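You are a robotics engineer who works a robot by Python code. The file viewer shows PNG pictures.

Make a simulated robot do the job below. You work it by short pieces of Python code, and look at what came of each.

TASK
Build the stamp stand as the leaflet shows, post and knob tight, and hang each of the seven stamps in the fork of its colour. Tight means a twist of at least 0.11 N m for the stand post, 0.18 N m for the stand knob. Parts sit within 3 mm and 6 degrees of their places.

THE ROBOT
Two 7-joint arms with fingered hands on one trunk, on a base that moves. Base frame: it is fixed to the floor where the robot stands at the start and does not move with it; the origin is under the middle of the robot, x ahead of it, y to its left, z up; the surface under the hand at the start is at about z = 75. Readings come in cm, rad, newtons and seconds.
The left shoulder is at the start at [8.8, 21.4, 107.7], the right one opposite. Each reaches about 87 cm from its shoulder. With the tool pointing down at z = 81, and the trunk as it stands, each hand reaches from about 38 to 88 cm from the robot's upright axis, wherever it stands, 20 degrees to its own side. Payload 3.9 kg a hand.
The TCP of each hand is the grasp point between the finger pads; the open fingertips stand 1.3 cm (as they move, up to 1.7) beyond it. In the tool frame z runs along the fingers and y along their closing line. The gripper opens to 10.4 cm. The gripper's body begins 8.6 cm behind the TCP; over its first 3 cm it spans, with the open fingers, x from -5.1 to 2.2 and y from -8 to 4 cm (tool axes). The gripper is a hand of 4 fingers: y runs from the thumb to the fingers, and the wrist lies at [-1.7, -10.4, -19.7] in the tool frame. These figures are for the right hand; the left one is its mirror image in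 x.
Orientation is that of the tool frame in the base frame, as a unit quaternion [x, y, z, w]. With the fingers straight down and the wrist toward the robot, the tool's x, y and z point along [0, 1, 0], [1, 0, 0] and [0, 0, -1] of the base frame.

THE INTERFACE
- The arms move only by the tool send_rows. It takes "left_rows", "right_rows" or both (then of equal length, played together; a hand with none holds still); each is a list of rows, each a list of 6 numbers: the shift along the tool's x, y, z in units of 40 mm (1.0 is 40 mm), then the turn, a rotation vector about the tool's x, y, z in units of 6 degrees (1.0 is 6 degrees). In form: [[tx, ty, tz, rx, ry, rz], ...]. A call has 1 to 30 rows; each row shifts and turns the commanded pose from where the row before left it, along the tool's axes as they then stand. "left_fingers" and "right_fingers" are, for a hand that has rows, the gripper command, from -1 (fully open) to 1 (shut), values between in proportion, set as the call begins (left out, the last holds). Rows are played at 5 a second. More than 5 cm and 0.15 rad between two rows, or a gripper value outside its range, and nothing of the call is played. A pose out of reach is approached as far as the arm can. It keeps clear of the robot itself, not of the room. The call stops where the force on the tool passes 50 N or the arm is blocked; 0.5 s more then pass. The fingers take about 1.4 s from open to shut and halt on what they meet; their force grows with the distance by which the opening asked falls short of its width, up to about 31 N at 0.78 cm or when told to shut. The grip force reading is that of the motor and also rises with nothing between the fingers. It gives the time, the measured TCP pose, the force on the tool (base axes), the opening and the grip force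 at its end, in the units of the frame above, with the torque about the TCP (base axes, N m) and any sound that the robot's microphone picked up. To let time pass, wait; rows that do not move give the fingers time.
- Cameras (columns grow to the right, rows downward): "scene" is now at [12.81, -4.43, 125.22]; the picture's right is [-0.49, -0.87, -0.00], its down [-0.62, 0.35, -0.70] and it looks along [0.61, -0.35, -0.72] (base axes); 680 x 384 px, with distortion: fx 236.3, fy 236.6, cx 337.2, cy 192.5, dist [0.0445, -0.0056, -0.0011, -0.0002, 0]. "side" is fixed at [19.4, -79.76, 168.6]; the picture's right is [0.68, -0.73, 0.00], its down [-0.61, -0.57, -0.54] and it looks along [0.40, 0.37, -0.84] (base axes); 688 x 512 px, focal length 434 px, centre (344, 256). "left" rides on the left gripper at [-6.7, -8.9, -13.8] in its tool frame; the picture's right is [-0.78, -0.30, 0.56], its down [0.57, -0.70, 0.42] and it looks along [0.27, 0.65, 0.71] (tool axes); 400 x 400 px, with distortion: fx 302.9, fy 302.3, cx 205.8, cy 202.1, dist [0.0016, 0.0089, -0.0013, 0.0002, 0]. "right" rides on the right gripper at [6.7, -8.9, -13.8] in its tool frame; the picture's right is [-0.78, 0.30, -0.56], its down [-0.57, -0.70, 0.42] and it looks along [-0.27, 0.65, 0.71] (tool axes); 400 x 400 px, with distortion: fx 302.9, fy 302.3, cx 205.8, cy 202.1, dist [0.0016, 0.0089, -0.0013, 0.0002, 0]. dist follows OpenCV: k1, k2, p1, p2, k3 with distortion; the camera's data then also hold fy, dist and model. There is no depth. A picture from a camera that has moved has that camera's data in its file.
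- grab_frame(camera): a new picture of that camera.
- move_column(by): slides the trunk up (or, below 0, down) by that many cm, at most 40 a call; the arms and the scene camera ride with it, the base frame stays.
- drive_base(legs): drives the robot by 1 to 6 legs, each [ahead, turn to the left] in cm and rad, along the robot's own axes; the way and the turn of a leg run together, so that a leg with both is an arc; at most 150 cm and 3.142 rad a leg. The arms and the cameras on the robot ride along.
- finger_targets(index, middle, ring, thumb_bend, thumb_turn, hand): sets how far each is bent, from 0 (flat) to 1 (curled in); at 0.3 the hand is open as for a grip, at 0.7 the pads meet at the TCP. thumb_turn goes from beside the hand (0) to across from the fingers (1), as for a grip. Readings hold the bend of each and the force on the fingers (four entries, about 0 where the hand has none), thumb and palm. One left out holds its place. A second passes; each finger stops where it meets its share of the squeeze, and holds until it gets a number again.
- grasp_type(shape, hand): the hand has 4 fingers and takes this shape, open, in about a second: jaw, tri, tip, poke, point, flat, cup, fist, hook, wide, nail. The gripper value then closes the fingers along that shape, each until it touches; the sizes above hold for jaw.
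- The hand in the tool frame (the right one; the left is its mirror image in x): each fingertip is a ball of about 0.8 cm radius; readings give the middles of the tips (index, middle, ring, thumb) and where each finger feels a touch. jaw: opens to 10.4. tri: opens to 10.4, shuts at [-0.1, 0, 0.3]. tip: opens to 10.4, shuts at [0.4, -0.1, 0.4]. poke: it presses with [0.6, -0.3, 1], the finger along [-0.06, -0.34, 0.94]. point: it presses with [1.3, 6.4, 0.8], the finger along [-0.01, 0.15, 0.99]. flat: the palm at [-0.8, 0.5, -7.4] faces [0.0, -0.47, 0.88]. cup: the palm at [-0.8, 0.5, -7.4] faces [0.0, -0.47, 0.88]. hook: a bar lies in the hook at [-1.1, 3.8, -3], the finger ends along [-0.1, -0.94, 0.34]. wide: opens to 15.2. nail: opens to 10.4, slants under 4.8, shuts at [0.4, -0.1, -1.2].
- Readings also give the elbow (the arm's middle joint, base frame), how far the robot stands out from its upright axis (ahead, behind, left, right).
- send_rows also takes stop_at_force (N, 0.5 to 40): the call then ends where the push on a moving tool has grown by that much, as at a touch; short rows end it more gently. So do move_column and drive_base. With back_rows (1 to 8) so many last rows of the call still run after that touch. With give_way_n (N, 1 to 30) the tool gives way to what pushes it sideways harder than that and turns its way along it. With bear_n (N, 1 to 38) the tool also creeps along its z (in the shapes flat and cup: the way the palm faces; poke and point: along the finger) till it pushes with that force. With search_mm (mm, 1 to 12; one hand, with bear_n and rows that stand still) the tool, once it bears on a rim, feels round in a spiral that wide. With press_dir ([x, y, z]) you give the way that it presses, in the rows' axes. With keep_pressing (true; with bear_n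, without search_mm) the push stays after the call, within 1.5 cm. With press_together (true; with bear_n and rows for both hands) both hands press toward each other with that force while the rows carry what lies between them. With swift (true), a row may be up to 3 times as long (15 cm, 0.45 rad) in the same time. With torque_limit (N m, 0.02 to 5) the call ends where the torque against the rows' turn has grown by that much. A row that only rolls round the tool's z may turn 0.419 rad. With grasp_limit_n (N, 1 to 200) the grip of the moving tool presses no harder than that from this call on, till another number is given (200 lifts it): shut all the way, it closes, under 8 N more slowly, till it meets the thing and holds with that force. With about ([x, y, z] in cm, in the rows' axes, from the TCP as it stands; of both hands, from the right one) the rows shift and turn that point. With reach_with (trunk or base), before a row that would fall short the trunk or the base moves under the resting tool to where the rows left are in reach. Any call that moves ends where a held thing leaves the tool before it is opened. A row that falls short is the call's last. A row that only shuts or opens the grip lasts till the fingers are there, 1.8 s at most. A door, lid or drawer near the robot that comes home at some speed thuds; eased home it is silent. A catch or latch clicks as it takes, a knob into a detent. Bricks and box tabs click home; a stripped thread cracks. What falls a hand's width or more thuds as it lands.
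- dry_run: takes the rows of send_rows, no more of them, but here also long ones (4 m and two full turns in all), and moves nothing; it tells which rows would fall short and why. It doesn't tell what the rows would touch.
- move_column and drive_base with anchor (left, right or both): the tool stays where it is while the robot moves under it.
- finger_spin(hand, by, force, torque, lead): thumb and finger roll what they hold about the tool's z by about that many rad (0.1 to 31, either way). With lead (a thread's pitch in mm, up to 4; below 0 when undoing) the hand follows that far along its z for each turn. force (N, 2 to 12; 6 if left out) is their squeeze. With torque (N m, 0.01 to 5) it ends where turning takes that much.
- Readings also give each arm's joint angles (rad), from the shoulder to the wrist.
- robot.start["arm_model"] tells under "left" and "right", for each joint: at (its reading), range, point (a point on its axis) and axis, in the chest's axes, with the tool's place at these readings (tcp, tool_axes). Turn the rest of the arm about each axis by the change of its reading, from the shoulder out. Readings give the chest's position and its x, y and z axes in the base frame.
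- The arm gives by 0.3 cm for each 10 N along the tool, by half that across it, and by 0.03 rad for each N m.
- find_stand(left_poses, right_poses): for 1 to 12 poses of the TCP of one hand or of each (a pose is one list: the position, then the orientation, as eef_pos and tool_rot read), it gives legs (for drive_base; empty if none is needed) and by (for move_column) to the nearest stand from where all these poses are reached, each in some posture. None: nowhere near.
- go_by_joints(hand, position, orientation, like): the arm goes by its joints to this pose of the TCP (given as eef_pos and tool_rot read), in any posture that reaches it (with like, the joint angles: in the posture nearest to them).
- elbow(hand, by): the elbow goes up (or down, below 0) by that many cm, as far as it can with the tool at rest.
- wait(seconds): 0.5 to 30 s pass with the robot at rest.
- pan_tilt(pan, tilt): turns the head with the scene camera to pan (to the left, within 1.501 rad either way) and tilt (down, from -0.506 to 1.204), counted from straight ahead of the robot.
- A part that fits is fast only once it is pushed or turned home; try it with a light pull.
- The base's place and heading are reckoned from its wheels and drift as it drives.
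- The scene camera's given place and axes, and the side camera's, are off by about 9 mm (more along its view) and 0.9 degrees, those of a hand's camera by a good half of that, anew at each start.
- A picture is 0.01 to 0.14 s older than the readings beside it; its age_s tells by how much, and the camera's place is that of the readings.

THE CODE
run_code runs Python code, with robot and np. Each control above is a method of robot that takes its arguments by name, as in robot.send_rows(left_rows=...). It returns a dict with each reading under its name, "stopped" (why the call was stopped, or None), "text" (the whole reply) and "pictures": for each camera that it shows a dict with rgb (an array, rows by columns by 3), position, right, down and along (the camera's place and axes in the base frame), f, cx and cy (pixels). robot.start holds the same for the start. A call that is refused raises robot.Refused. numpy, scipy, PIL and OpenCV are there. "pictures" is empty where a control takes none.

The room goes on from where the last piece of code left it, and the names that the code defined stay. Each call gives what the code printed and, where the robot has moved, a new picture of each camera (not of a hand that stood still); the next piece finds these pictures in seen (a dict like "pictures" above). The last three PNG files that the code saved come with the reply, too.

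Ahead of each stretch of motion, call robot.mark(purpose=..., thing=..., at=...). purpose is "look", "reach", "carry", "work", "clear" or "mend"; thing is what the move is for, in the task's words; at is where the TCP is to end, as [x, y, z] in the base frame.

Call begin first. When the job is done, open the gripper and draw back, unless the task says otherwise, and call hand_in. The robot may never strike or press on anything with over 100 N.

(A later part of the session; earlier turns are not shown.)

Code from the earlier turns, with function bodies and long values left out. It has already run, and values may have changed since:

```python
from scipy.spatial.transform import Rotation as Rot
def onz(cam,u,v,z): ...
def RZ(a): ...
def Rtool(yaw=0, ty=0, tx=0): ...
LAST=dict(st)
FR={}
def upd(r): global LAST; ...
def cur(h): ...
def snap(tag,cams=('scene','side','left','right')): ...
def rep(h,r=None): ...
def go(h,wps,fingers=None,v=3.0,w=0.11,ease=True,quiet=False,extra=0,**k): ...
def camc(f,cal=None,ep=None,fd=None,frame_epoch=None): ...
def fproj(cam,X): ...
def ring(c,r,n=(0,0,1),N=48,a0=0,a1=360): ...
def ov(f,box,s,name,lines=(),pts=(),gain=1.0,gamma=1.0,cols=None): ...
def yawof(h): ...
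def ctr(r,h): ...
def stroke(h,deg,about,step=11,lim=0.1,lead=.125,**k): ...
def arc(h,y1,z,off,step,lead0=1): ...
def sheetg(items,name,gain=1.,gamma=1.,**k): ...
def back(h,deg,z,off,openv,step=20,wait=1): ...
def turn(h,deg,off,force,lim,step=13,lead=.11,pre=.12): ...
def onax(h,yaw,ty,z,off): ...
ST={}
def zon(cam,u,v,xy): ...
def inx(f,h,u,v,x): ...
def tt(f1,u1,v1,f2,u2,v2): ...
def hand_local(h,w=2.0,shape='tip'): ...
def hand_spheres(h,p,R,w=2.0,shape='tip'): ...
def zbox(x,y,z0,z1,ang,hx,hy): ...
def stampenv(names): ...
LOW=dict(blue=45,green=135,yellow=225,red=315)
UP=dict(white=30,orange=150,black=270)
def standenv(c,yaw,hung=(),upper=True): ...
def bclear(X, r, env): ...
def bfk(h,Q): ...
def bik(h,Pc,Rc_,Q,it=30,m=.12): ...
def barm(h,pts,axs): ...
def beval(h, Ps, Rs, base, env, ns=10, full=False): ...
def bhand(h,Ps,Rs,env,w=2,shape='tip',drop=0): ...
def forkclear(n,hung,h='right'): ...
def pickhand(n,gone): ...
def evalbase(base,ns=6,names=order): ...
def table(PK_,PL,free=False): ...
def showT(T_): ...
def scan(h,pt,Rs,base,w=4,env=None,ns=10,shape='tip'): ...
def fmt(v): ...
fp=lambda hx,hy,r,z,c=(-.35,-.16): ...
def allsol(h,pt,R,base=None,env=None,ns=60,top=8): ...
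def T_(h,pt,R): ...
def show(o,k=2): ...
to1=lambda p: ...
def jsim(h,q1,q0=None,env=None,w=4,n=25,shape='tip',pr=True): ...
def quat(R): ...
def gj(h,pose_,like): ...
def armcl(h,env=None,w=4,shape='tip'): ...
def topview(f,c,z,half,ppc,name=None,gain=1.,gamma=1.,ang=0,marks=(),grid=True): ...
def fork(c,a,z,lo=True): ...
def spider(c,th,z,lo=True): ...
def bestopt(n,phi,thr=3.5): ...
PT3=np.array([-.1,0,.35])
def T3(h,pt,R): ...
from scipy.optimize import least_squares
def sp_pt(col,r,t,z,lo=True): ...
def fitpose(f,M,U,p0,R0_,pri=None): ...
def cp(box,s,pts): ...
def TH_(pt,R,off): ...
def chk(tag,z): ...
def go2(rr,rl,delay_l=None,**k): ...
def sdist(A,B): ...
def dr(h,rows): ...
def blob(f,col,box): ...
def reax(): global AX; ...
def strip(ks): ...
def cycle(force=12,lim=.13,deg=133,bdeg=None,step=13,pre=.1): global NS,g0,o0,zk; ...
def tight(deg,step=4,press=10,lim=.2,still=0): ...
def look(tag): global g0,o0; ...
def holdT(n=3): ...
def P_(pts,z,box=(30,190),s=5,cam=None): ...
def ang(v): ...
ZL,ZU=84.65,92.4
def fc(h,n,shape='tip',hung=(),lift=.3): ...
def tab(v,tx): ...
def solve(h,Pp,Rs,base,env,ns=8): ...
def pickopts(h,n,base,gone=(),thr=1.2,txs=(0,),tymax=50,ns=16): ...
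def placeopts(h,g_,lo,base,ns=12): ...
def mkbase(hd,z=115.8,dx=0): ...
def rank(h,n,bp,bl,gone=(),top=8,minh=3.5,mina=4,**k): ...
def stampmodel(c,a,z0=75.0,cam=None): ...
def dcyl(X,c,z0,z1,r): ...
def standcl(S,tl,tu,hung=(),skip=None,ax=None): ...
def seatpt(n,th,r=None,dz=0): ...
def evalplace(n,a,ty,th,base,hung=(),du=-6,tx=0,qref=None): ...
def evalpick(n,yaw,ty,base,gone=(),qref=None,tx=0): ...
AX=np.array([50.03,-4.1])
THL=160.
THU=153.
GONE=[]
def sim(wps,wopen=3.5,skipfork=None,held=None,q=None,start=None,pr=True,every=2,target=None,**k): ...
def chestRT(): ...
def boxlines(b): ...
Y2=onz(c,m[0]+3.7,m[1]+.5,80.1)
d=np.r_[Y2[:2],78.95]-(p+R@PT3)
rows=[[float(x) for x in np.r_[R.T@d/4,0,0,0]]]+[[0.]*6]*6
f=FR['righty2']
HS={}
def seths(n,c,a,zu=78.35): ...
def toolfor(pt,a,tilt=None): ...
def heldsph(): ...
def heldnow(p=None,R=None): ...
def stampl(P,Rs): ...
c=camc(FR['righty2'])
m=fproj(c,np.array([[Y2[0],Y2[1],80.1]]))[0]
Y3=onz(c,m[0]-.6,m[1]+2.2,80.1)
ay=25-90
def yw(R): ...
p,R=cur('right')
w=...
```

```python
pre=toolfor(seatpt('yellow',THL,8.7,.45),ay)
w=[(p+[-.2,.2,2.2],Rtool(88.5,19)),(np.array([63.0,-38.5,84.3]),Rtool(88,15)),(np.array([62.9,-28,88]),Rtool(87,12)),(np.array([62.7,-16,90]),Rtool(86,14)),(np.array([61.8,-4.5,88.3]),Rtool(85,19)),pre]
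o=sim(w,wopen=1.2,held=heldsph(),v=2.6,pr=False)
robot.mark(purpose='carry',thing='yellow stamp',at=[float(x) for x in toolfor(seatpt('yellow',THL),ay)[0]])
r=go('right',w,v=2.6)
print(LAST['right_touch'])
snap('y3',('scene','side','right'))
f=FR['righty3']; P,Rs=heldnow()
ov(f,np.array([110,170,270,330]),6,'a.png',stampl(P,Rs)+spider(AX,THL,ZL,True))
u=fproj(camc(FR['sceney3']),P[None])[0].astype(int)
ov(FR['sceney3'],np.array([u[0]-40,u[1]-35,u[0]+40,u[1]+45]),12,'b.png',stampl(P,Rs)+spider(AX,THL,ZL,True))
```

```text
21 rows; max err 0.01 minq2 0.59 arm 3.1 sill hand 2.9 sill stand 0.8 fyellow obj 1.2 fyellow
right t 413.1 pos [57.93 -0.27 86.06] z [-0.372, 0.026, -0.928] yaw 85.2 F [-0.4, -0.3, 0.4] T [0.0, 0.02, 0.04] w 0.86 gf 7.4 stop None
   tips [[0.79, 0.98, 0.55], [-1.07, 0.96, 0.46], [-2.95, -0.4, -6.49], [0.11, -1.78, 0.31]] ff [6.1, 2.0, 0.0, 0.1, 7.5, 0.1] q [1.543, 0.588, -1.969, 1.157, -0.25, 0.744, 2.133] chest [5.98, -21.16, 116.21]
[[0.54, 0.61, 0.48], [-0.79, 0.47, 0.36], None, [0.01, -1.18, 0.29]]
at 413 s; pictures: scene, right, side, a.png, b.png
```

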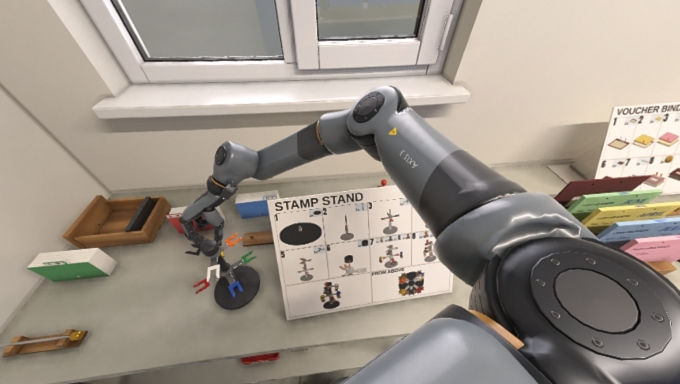

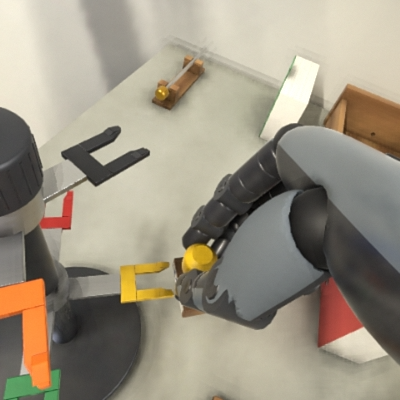

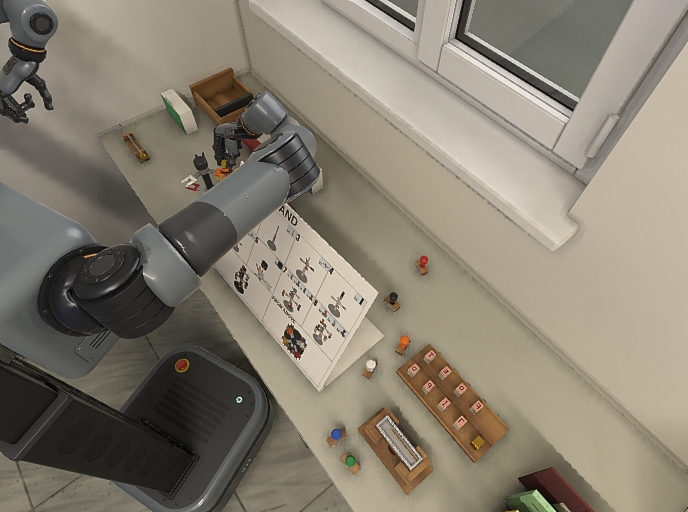

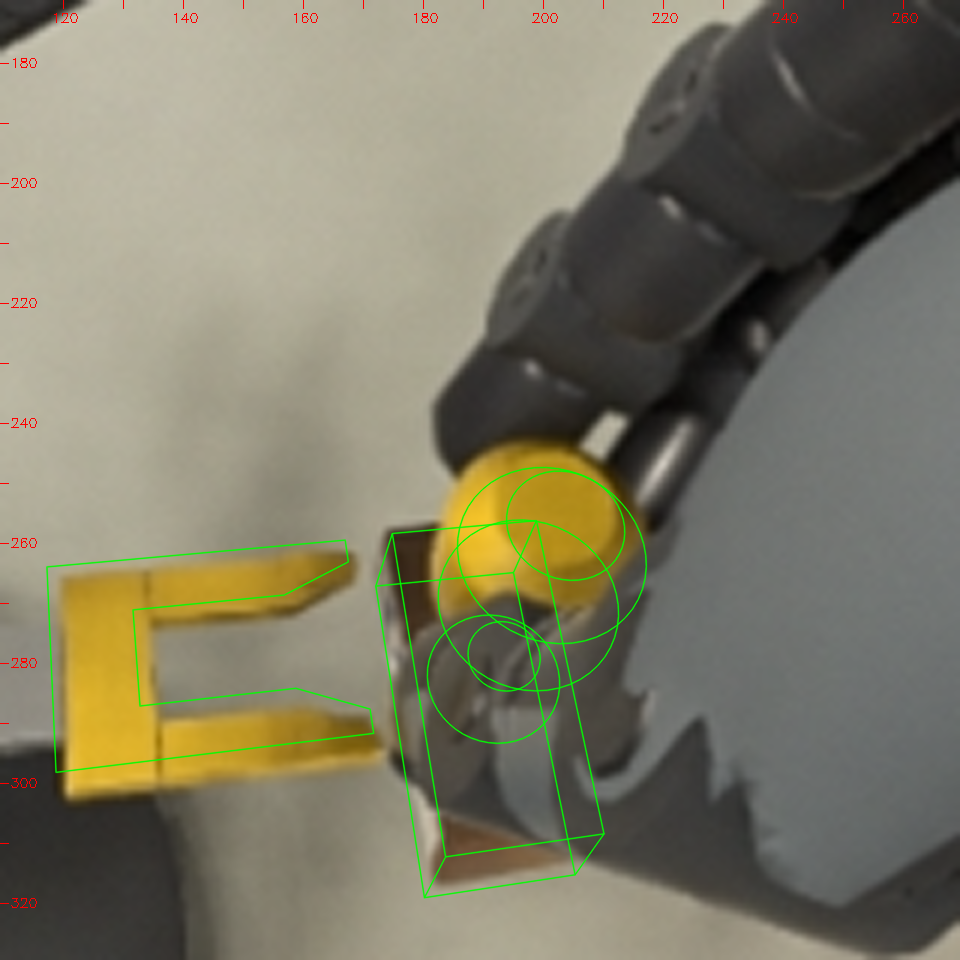

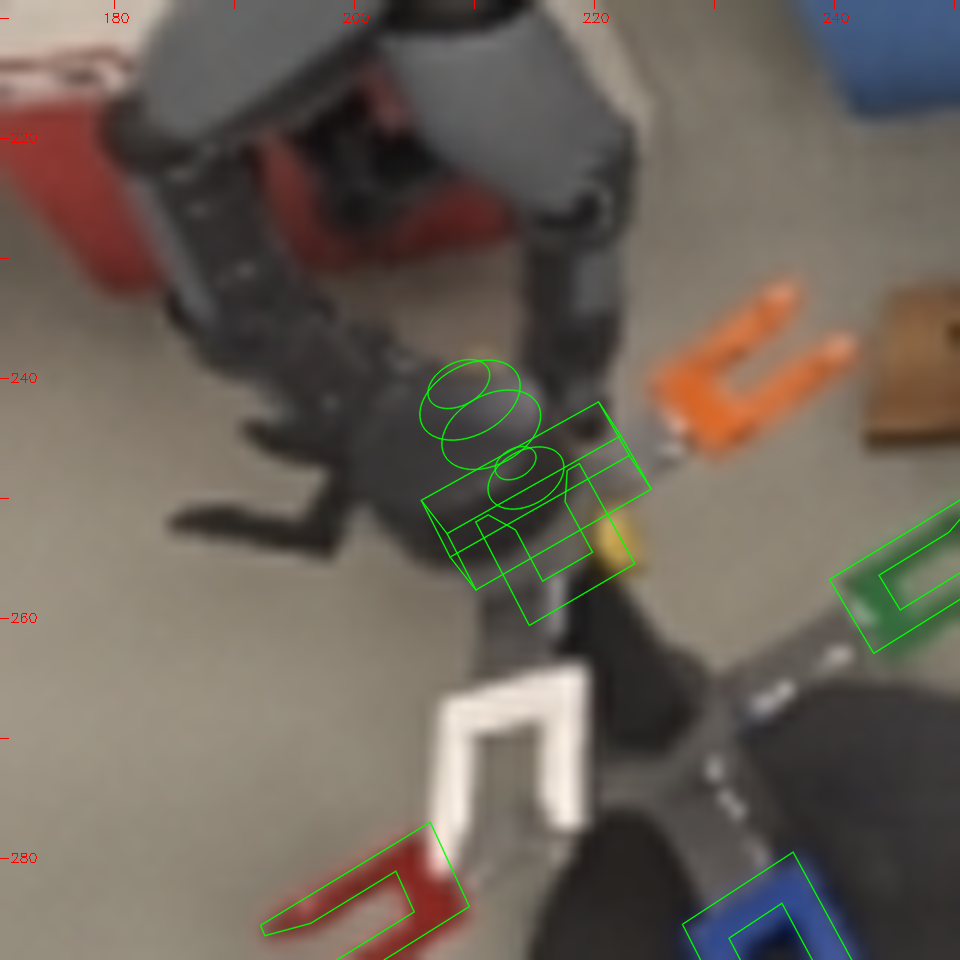

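```python
for k in ['righty0','righty1','righty2','righty3']:
    f=FR[k]; p=np.array(f['rd']['right_eef_pos']); R=Rot.from_quat(f['rd']['right_tool_rot']).as_matrix()
    print(k,R.T@(np.array(f['position'])-p),R.T@np.array(f['along']),R.T@np.array(f['right']))
f=FR['righty3']
ov(f,np.array([0,100,240,400]),4,'a.png',spider(AX,THL,ZL,True)+spider(AX,THU,ZU,False)+[ring(np.r_[AX,75.6],5.5)],gamma=.7)
ov(f,np.array([110,235,220,325]),10,'b.png',gamma=.7)
```

```text
righty0 [  6.8   -8.87 -13.47] [-0.26  0.65  0.71] [-0.78  0.3  -0.56]
righty1 [  6.67  -8.86 -13.8 ] [-0.27  0.65  0.71] [-0.78  0.3  -0.56]
righty2 [  6.65  -8.82 -13.7 ] [-0.26  0.65  0.71] [-0.78  0.3  -0.56]
righty3 [  6.88  -8.78 -13.78] [-0.26  0.65  0.71] [-0.77  0.3  -0.56]
at 413 s; pictures: a.png, b.png
```

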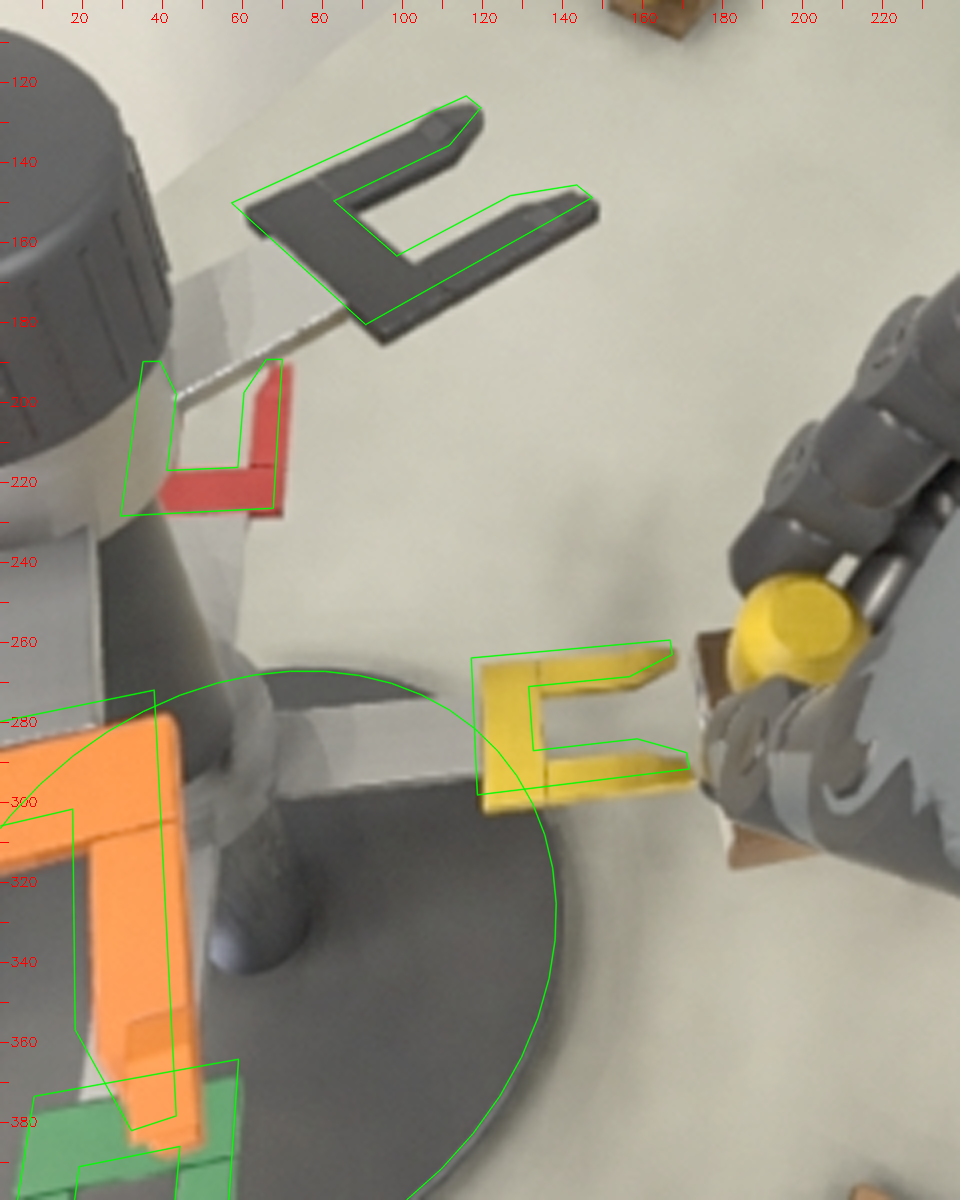

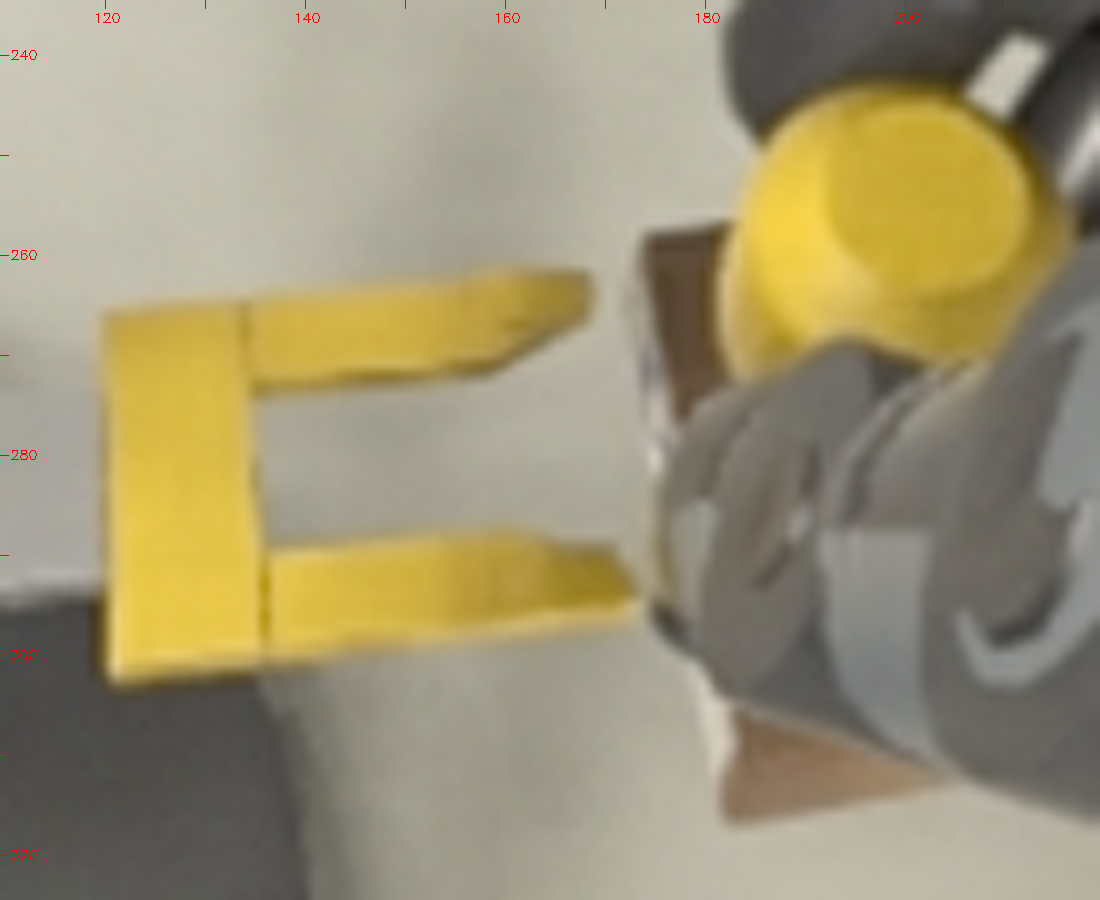

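```python
r=robot.grab_frame(camera='right'); print([k for k in r.keys()]); 
if 'right_eef_pos' in r: print(r['right_eef_pos'],LAST['right_eef_pos'])
def toolcam(f):
    A=np.c_[f['right'],f['down'],f['along']]; U,_,Vt=np.linalg.svd(A); A=U@Vt
    R=A@MA.T; return np.array(f['position'])-R@MP,R
# mount from many pictures
Ms=[];Ps=[]
for k,f in FR.items():
    if isinstance(f,dict) and f.get('name')=='right' and 'rd' in f and 'right_eef_pos' in f['rd']:
        p=np.array(f['rd']['right_eef_pos']); R=Rot.from_quat(f['rd']['right_tool_rot']).as_matrix()
        A=np.c_[f['right'],f['down'],f['along']]; U,_,Vt=np.linalg.svd(A); Ms.append(R.T@U@Vt); Ps.append(R.T@(np.array(f['position'])-p))
print(len(Ps),np.median(Ps,0),np.std(Ps,0)); MP=np.median(Ps,0); MA=Rot.from_matrix(Ms).mean().as_matrix(); print(MA.round(3))
for k in ['righty0','righty1','righty2','righty3']: print(toolcam(FR[k])[0],FR[k]['rd']['right_eef_pos'])
```

```text
['stopped', 'text', 'taken', 'pictures']
79 [  6.74  -8.88 -13.75] [0.09 0.11 0.09]
[[-0.78 -0.57 -0.27]
 [ 0.3  -0.7   0.65]
 [-0.56  0.42  0.71]]
[ 63.7  -42.77  81.57] [63.86, -42.75, 81.84]
[ 63.7  -43.03  79.21] [63.59, -43.06, 79.19]
[ 63.89 -42.92  79.39] [63.84, -42.97, 79.48]
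[57.83 -0.15 86.15] [57.93, -0.27, 86.06]
at 413 s; pictures: none, as the robot has not moved
```

```python
f=FR['righty3']
ov(f,np.array([30,110,160,240]),8,'a.png',gamma=.55)
ov(f,np.array([0,270,100,400]),8,'b.png',gamma=1.3)
```

```text
at 413 s; pictures: a.png, b.png
```

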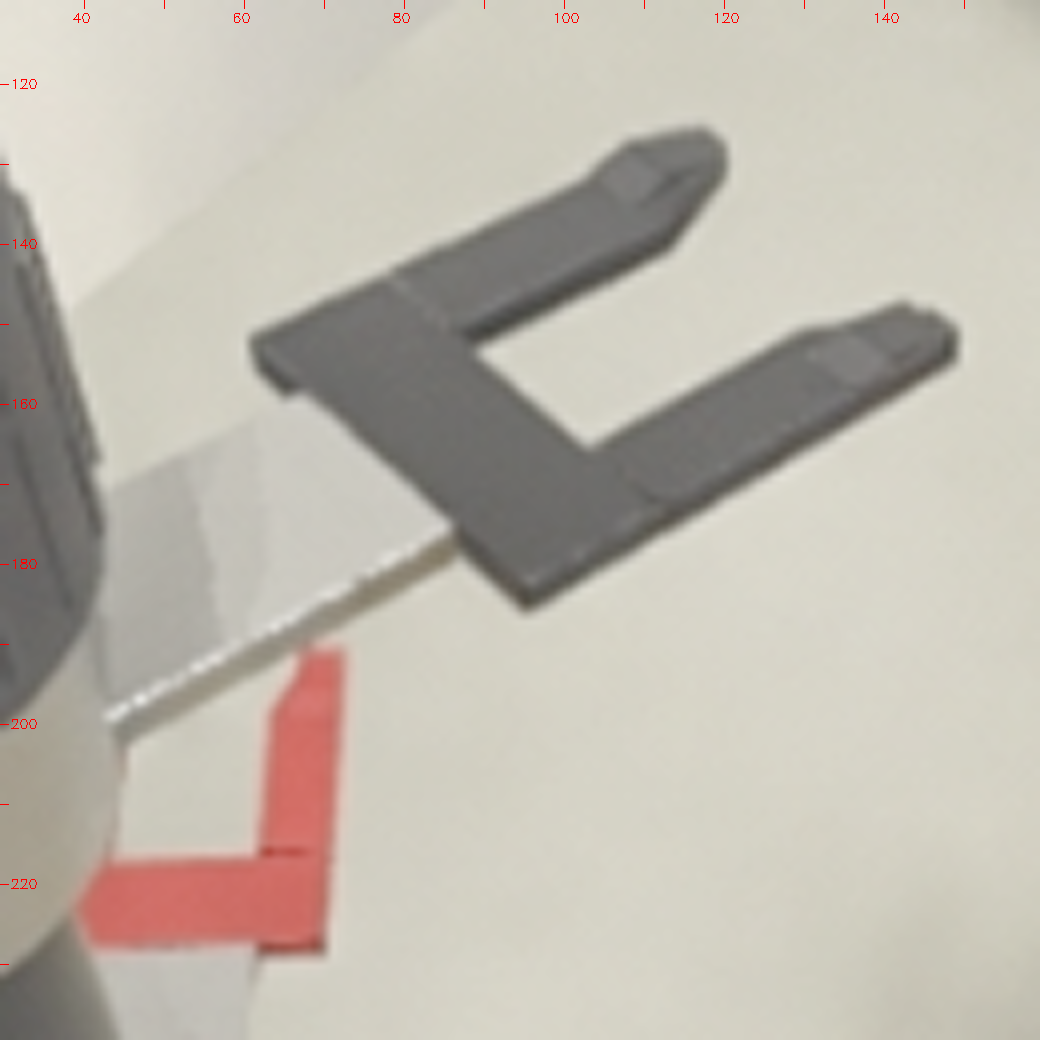

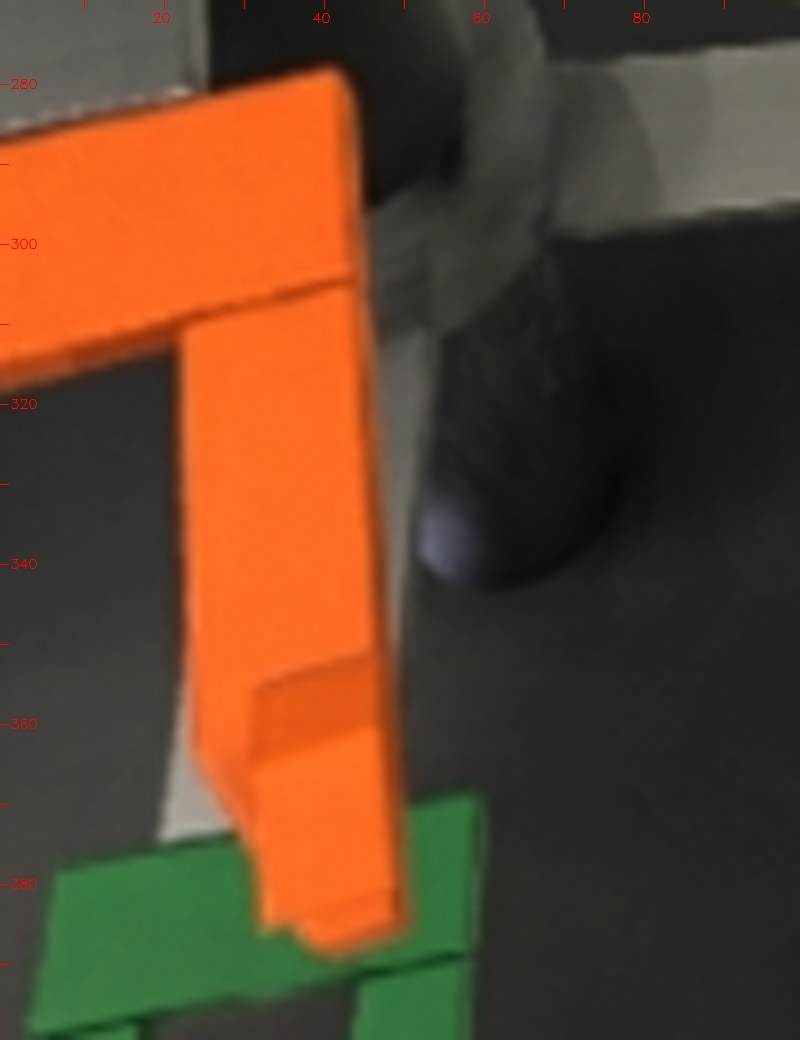

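```python
GEO=dict(b=3.9,s=4.7,w=1.05,g=.5,dz=ZU-ZL)
def fpt(n,kind,side,x,G=None):
    G=G or GEO; lo=n in LOW; r=G[kind[0]]-(0 if lo else G.get('d',1.0)); y=side*(G['g'] if kind=='sg' else G['w'])
    a=(LOW[n]+x[3]) if lo else (UP[n]+x[4])
    return np.r_[x[:2],x[2]+(0 if lo else G['dz'])]+RZ(a)@[r,y,0]
def fitstand(f,obs,free=(),zs=.3,ths=3,pr=True):
    cam=camc(f); U=np.array([o[3] for o in obs]); x0=np.r_[AX,ZL,THL,THU]
    def res(x):
        G=dict(GEO,d=GEO.get('d',1.)); G.update({k:x[5+i] for i,k in enumerate(free)})
        return np.r_[(fproj(cam,np.array([fpt(*o[:3],x,G) for o in obs]))-U).ravel()/.5,(x[2]-ZL)/zs,(x[3]-THL)/ths,(x[4]-THU)/ths]
    s=least_squares(res,np.r_[x0,[GEO.get(k,1.) for k in free]]); sd=np.sqrt(np.diag(np.linalg.inv(s.jac.T@s.jac)))
    if pr: print('x',s.x.round(2),'sd',sd.round(2),'res',(s.fun[:-3]*.5).round(1))
    return s.x
def O(box,s,L): return [(n,k,sd,cp(box,s,[uv])[0]) for n,k,sd,uv in L]
obs=O((30,110),8,[('black','b',1,(250,338)),('black','b',-1,(528,585)),('black','s',1,(388,272)),('black','s',-1,(662,503)),('black','sg',-1,(590,450)),('black','sg',1,(452,328)),('red','b',-1,(325,938)),('red','s',-1,(328,852)),('red','sg',-1,(260,853))])
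obs+=O((0,270),8,[('orange','b',1,(340,65)),('orange','s',1,(352,277)),('orange','sg',1,(180,325)),('green','b',1,(478,792)),('green','b',-1,(57,872)),('green','s',1,(468,955)),('green','s',-1,(28,1035))])
obs+=O((110,235),10,[('yellow','b',1,(103,315)),('yellow','b',-1,(107,665)),('yellow','s',1,(243,303)),('yellow','s',-1,(268,650)),('yellow','sg',-1,(265,550)),('yellow','sg',1,(251,385))])
x=fitstand(f,obs); x2=fitstand(f,obs,free=('b','s','w','g','d')); x3=fitstand(f,obs,free=('b','s','w','g','d','dz'))
```

```text
x [ 50.27  -4.27  84.84 159.3  152.9 ] sd [0.01 0.01 0.02 0.1  0.1 ] res [-0.4 -0.5 -0.9 -0.3 -0.2 -0.3 -0.7  0.4 -0.8 -1.   0.3  0.2  0.5  1.5  0.9  1.6 -0.2  1.8 -0.9 -0.9 -0.9 -1.8 -1.7 -2.5  1.2  0.8  1.8 -0.1  0.9  0.2  1.9
  0.7  0.5  0.9  1.4  1.   0.4  1.   0.2  0.8 -0.2  1.3  0.2  1.4]
x [ 50.06  -4.12  84.49 159.22 153.26   4.01   4.85   1.09   0.54   0.98] sd [0.02 0.02 0.04 0.1  0.12 0.01 0.02 0.01 0.01 0.01] res [-0.3 -0.1 -0.5 -0.1  0.  -0.1 -0.3  0.4 -0.1 -0.6  0.3  0.1  0.   0.2  0.4 -0.  -0.4  0.2 -0.2  0.7 -0.   0.2  0.1 -0.5  0.2  0.   0.1 -0.9 -0.1 -0.1 -0.
  0.4  0.1 -0.3  0.9  0.1  0.3 -0.3  0.  -0.1 -0.3  0.7  0.  -0.1]
x [ 50.12  -4.17  84.65 159.22 153.27   3.97   4.8    1.08   0.53   0.97   7.68] sd [0.11 0.09 0.3  0.1  0.12 0.07 0.08 0.02 0.01 0.02 0.13] res [-0.3 -0.1 -0.5 -0.1  0.  -0.1 -0.3  0.4 -0.1 -0.6  0.3  0.1  0.   0.2  0.4 -0.  -0.4  0.2 -0.2  0.7  0.   0.2  0.1 -0.5  0.2  0.   0.1 -0.9 -0.1 -0.1 -0.
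  0.4  0.1 -0.3  0.9  0.1  0.3 -0.3  0.  -0.1 -0.3  0.6  0.  -0.1]
at 413 s; pictures: none, as the robot has not moved
```

```python
GEO.update(b=3.97,s=4.8,w=1.08,g=.53,d=.97,dz=7.68)
def fork(c,a,z,lo=True):
    d=0 if lo else -GEO['d']; b,s,w_,g=[GEO[k] for k in 'bswg']
    o=np.array([(b,w_),(6.95,w_),(6.95,.8),(6.3,g),(s,g),(s,-g),(6.3,-g),(6.95,-.8),(6.95,-w_),(b,-w_),(b,w_)])+[d,0]
    return np.c_[o,np.zeros(len(o))]@RZ(a).T+np.r_[c[:2],z]
def usecam(f):
    global LAST
    p,R=toolcam(f); return p,R
def fitstamp(f,pts,lines=(),tilt=3.,pr=True,ps=.15):
    cam=camc(f); p,R=toolcam(f); P0,R0s=heldnow(p,R)
    def res(x):
        Rs=Rot.from_rotvec(x[3:]).as_matrix()@R0s; P=P0+x[:3]; e=[]
        for M,u in pts: e+=list((fproj(cam,(Rs@np.array(M)+P)[None])[0]-u)/.5)
        for A,B,u in lines:
            a,b=fproj(cam,np.array([A,B])@Rs.T+P); t=(b-a)/np.linalg.norm(b-a); e.append((t[0]*(u-a)[1]-t[1]*(u-a)[0])/.4)
        return np.r_[e,(x[:3]+(Rs-R0s)@[0,0,.7])/ps,np.degrees(x[3:5])/tilt,np.degrees(x[5])/6]
    s=least_squares(res,np.zeros(6)); Rs=Rot.from_rotvec(s.x[3:]).as_matrix()@R0s; P=P0+s.x[:3]
    sd=np.sqrt(np.diag(np.linalg.inv(s.jac.T@s.jac)))
    if pr: print('dP',s.x[:3].round(2),'dR',np.degrees(s.x[3:]).round(1),'sd',sd[:3].round(2),np.degrees(sd[3:]).round(1),'res',s.fun[:-6].round(1))
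    return P,Rs
# redo the in-hand pose with the tool pose of the picture taken at the grip
p2,R2=toolcam(FR['righty2']); HS['p']=R2.T@(np.r_[Y3[:2],78.35]-p2); HS['R']=R2.T@RZ(-61.5)
f=FR['righty3']; C=lambda uv: cp((110,235),10,[uv])[0]
P,Rs=fitstamp(f,[((0,0,1.75),C((928,200))),((-1.87,-.87,-1.95),C((645,235))),((1.87,-.87,-3.35),C((725,825)))],[((1.87,-.87,-3.35),(1.87,.87,-3.35),C((935,782))),((-1.87,-.87,-1.95),(-1.87,.87,-1.95),C((728,222))),((-1.87,-.87,-1.95),(1.87,-.87,-1.95),C((680,420)))])
x=fitstand(f,obs)
print(P,Rs[:,2],np.degrees(np.arctan2(Rs[1,0],Rs[0,0])))
loc=RZ(x[3]+225).T@(P-x[:3]); print('stamp in fork frame',loc,'neck at fork level',RZ(x[3]+225).T@(P-.6*Rs[:,2]-x[:3]))
ov(f,np.array([110,235,220,325]),10,'a.png',stampl(P,Rs)+spider(x,x[3],x[2],True),gamma=.7)
```

```text
dP [ 0.07  0.08 -0.22] dR [ 0.1 -1.1  2.7] sd [0.02 0.05 0.1 ] [0.5 0.5 0.7] res [-0.1  0.1 -0.8 -0.9  0.1  0.8 -0.8  0.9  0.6]
x [ 50.12  -4.17  84.66 159.22 153.25] sd [0.01 0.01 0.02 0.1  0.1 ] res [-0.3 -0.2 -0.4  0.  -0.  -0.1 -0.2  0.5 -0.2 -0.6  0.4  0.2  0.1  0.2  0.5  0.  -0.4  0.2 -0.1  0.7  0.1  0.2 -0.1 -0.5  0.3 -0.   0.  -0.9 -0.  -0.1 -0.1
  0.4  0.  -0.4  0.8  0.2  0.3 -0.3  0.  -0.  -0.3  0.6  0.  -0. ]
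[57.77 -0.28 84.89] [-0.02 -0.    1.  ] -62.18086650151502
stamp in fork frame [8.57 0.41 0.23] neck at fork level [ 8.58  0.4  -0.37]
at 413 s; pictures: a.png
```

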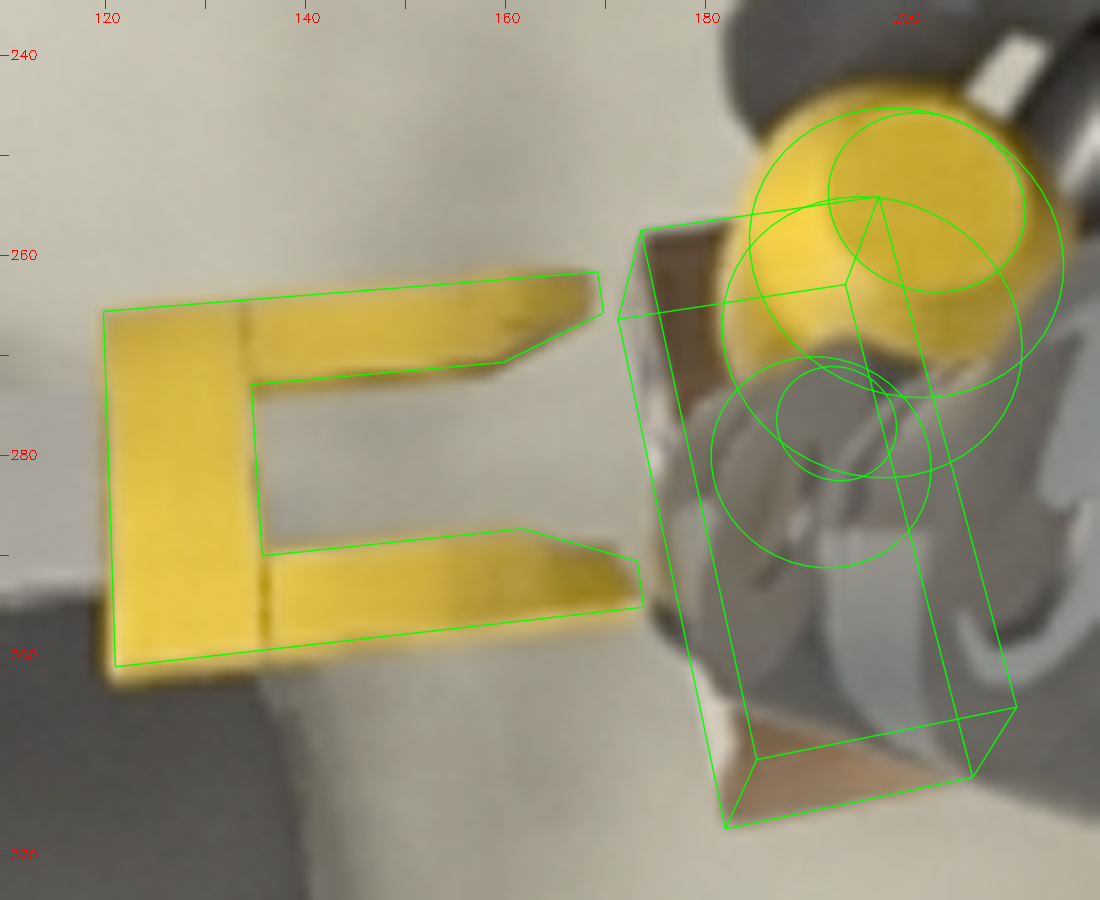

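```python
p3,R3=toolcam(f)
def axispt(P,Rs,p,R,z=.37):
    a=R.T@(P-p); d=R.T@Rs[:,2]; return a+d*(z-a[2])/d[2]
print(axispt(P,Rs,p3,R3),axispt(*heldnow(p3,R3),p3,R3))
P,Rs=fitstamp(f,[((0,0,1.75),C((928,200))),((-1.87,-.87,-1.95),C((645,235))),((1.87,-.87,-3.35),C((725,825)))],[((1.87,-.87,-3.35),(1.87,.87,-3.35),C((935,782))),((-1.87,-.87,-1.95),(-1.87,.87,-1.95),C((728,222))),((-1.87,-.87,-1.95),(1.87,-.87,-1.95),C((680,420)))],ps=.06)
print(axispt(P,Rs,p3,R3),'fork frame',RZ(x[3]+225).T@(P-x[:3]))
def relmove(P,Rs,x,n,locs,yaw=True,tilt=True,kyaw=1.):
    # waypoints that take the held stamp (seen at P,Rs) to fork-frame places locs
    lo=n in LOW; phi=(LOW[n]+x[3]) if lo else (UP[n]+x[4]); c0=np.r_[x[:2],x[2]+(0 if lo else GEO['dz'])]
    a=np.degrees(np.arctan2(Rs[1,0],Rs[0,0])); da=((phi-90-a+90)%180-90)*kyaw
    v=np.cross(Rs[:,2],[0,0,1]); D=RZ(da if yaw else 0)@Rot.from_rotvec(v*(1 if tilt else 0)).as_matrix()
    print('turn %.1f tilt %.1f'%(da,np.degrees(np.linalg.norm(v))))
    p,R=cur('right'); pc,Rc=TC; o=P-pc
    return [(p+o+(c0+RZ(phi)@np.array(l)-P)-D@o,D@R) for l in locs]
TC=(p3,R3)
w=relmove(P,Rs,x,'yellow',[(7.7,0,.48),(6.5,0,.48)],tilt=False,kyaw=.85); print([a.round(2) for a,b in w])
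o=sim(w,wopen=1.2,skipfork='yellow',v=.7,pr=False)
```

```text
[-0.08 -0.13  0.37] [-0.03 -0.22  0.37]
dP [ 0.05  0.   -0.06] dR [ 0.4 -1.3  2.8] sd [0.02 0.03 0.05] [0.4 0.4 0.7] res [-0.3  0.  -1.  -1.3  0.3  1.2 -1.2  1.6  0.5]
[-0.07 -0.21  0.37] fork frame [8.53 0.34 0.38]
turn -3.1 tilt 1.4
[array([57.33, -0.92, 86.16]), array([56.23, -1.42, 86.16])]
5 rows; max err 0.01 minq2 0.60 arm 5.0 leaf hand 3.6 leaf stand 3.2 fblack obj 99.0
at 413 s; pictures: none, as the robot has not moved
```

```python
r=go('right',w,v=.7,stop_at_force=3.5)
print(LAST['right_touch'])
snap('y4',('scene','right'))
f=FR['righty4']; 
HS['p']=R3.T@(P-p3); HS['R']=R3.T@Rs
P,Rs=heldnow(*toolcam(f))
ov(f,np.array([130,230,240,325]),10,'a.png',stampl(P,Rs)+spider(x,x[3],x[2],True),gamma=.7)
ov(f,np.array([0,100,240,400]),4,'b.png',spider(x,x[3],x[2],True)+spider(x,x[4],x[2]+GEO['dz'],False),gamma=.7)
print(RZ(x[3]+225).T@(P-x[:3]))
```

```text
right t 414.5 pos [56.14 -1.4  86.09] z [-0.371, 0.048, -0.928] yaw 82.0 F [-0.1, 0.6, -0.6] T [-0.02, 0.02, -0.04] w 0.86 gf 7.3 stop None
   tips [[0.79, 0.98, 0.55], [-1.07, 0.96, 0.46], [-2.95, -0.4, -6.49], [0.11, -1.78, 0.31]] ff [6.1, 2.0, 0.1, 0.1, 7.5, 0.1] q [1.559, 0.674, -1.977, 1.321, -0.279, 0.628, 2.192] chest [5.97, -21.16, 116.21]
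[[0.44, 0.55, 0.4], [-0.78, 0.51, 0.38], None, [0.01, -1.29, 0.21]]
[ 6.5  -0.13  0.32]
at 414 s; pictures: scene, right, side, a.png, b.png
```

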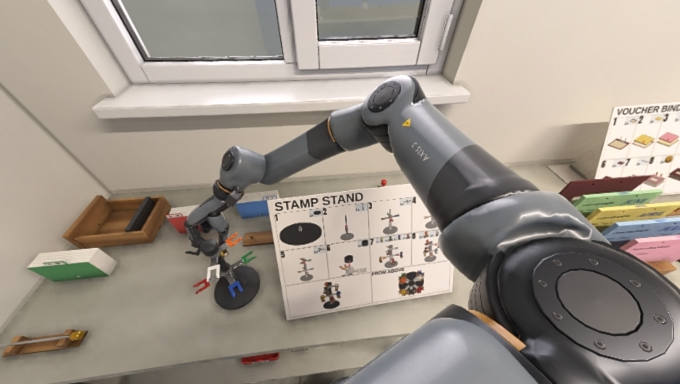

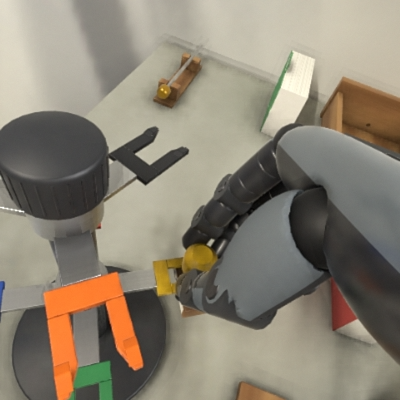

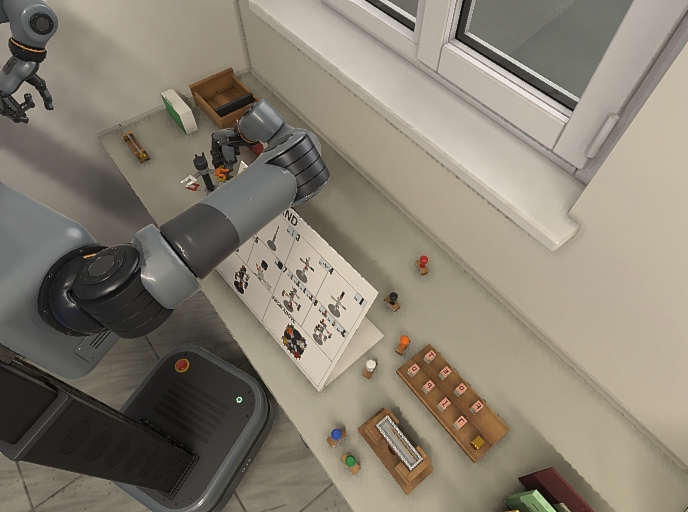

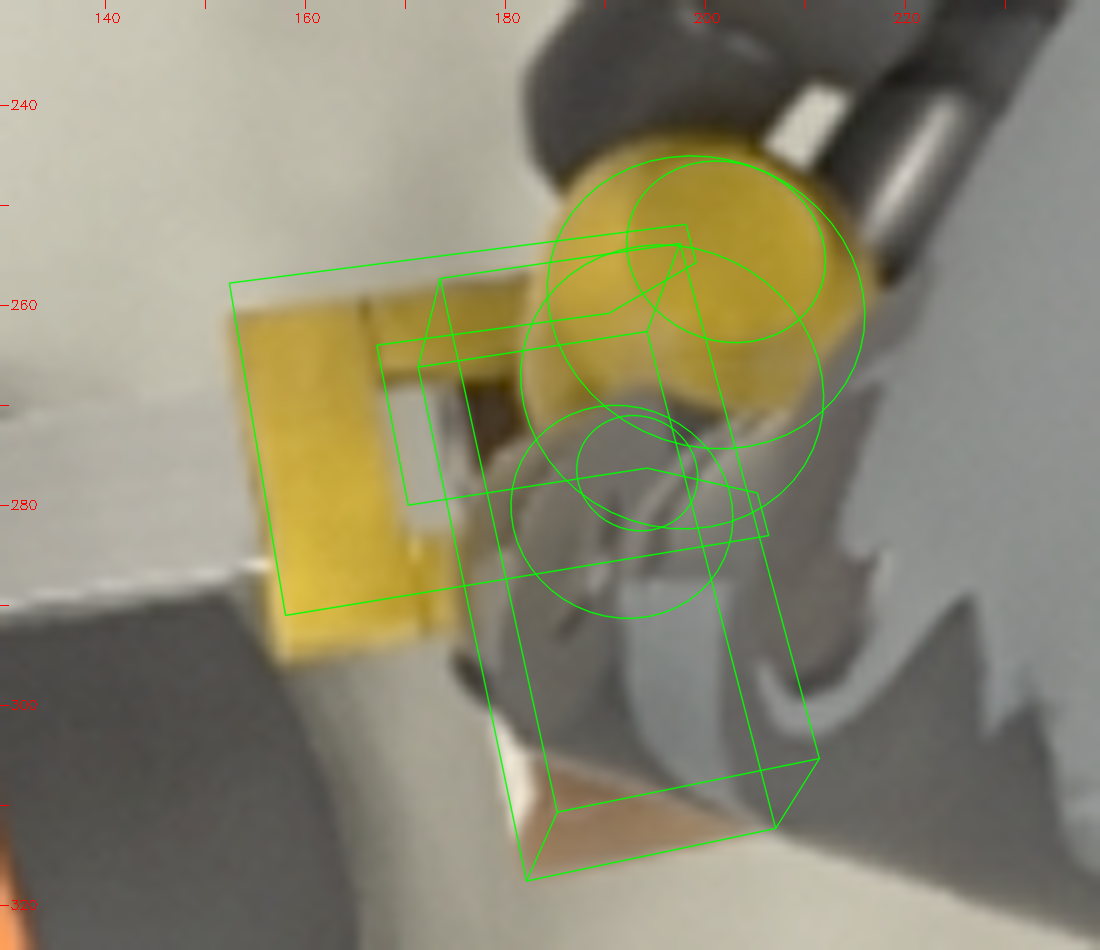

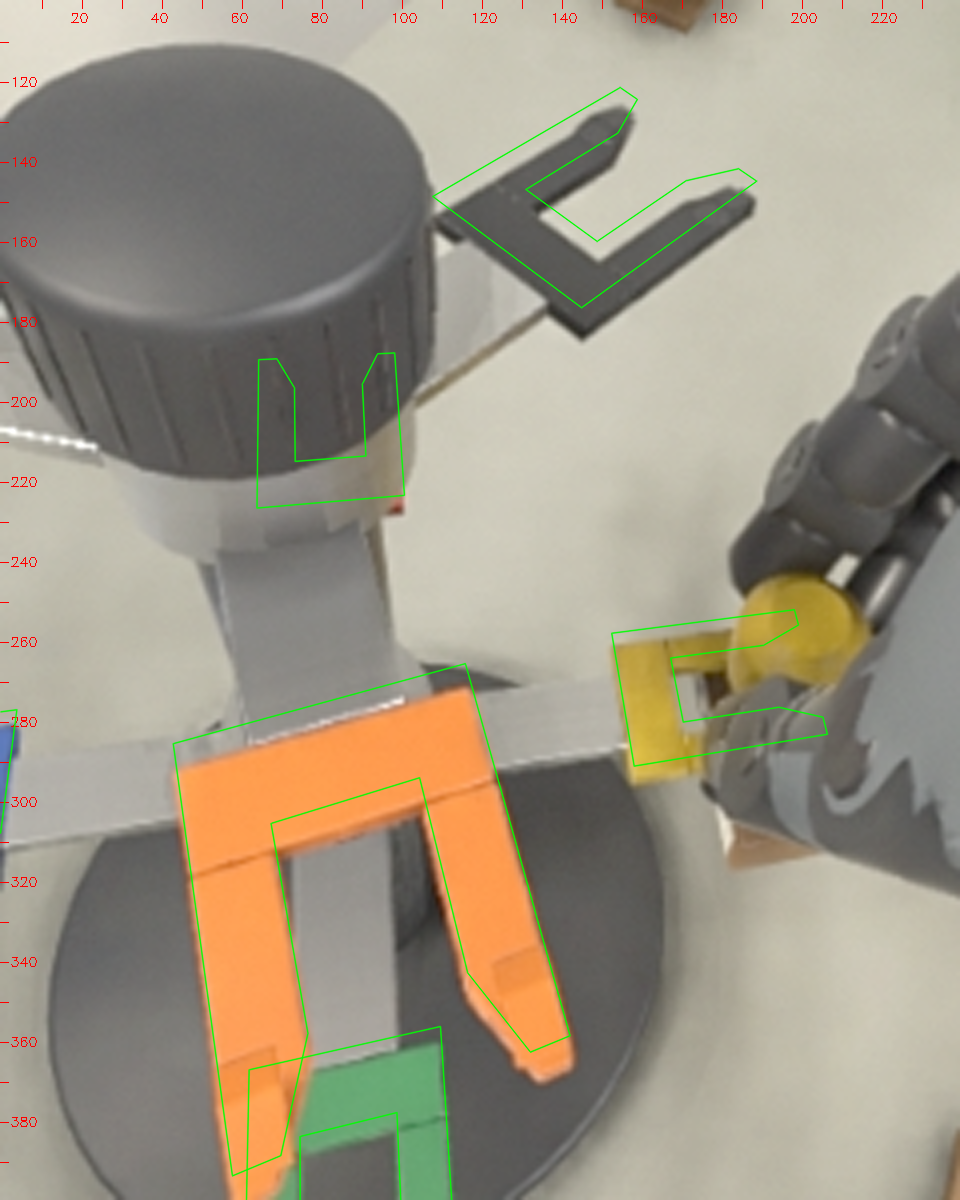

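```python
obs=O((130,230),10,[('yellow','b',1,(230,316)),('yellow','b',-1,(283,645)),('yellow','s',1,(363,298)),('yellow','s',-1,(428,622)),('yellow','sg',-1,(410,533))])
obs+=O((0,100),4,[('orange','b',1,(467,688)),('orange','b',-1,(176,772)),('orange','s',1,(494,782)),('orange','s',-1,(191,876)),('green','b',1,(441,1043)),('green','s',1,(444,1116)),('black','b',1,(434,218)),('black','b',-1,(582,327)),('black','sg',-1,(598,261))])
x=fitstand(f,obs); TC=toolcam(f)
print(RZ(x[3]+225).T@(P-x[:3]))
w=relmove(P,Rs,x,'yellow',[(5.75,0,.42),(5.28,0,.3)],tilt=False,kyaw=.7); print([a.round(2) for a,b in w])
o=sim(w,wopen=1.2,skipfork='yellow',v=.5,pr=False)
```

```text
x [ 50.18  -4.31  84.5  159.29 153.32] sd [0.01 0.01 0.02 0.15 0.13] res [-0.  -0.1  0.3  0.4 -0.1 -0.  -0.2  0.3 -0.1  0.5 -0.   0.   0.  -0.4 -0.3 -0.3 -0.   0.2  0.2 -0.3  0.7  0.1 -0.1 -0.4  0.   0.3 -0.1 -0. ]
[6.51 0.01 0.47]
turn -0.2 tilt 1.3
[array([55.45, -1.72, 86.04]), array([55.03, -1.91, 85.92])]
5 rows; max err 0.01 minq2 0.68 arm 4.3 leaf hand 3.1 leaf stand 2.0 fblack obj 99.0
at 414 s; pictures: none, as the robot has not moved
```

```python
r=go('right',w,v=.5,stop_at_force=3.5)
print(LAST['right_touch'])
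snap('y5',('scene','right'))
f=FR['righty5']; 
P,Rs=heldnow(*toolcam(f))
ov(f,np.array([130,230,240,325]),10,'a.png',stampl(P,Rs)+spider(x,x[3],x[2],True),gamma=.7)
ov(f,np.array([0,100,240,400]),4,'b.png',spider(x,x[3],x[2],True)+spider(x,x[4],x[2]+GEO['dz'],False),gamma=.7)
print(RZ(x[3]+225).T@(P-x[:3]))
```

```text
right t 415.9 pos [55.02 -1.82 86.05] z [-0.371, 0.048, -0.928] yaw 82.0 F [-0.7, -0.2, 0.6] T [0.02, -0.03, 0.02] w 0.91 gf 7.3 stop None
   tips [[0.85, 0.84, 0.31], [-1.07, 0.96, 0.46], [-2.95, -0.4, -6.49], [-0.17, -1.94, 0.33]] ff [6.9, 1.7, 0.0, 0.0, 7.3, 0.0] q [1.564, 0.703, -1.981, 1.381, -0.293, 0.597, 2.203] chest [5.98, -21.16, 116.21]
[[0.48, 0.51, 0.42], [-0.75, 0.64, 0.48], None, [-0.11, -1.26, 0.33]]
[5.36 0.2  0.34]
at 416 s; pictures: scene, right, side, a.png, b.png
```

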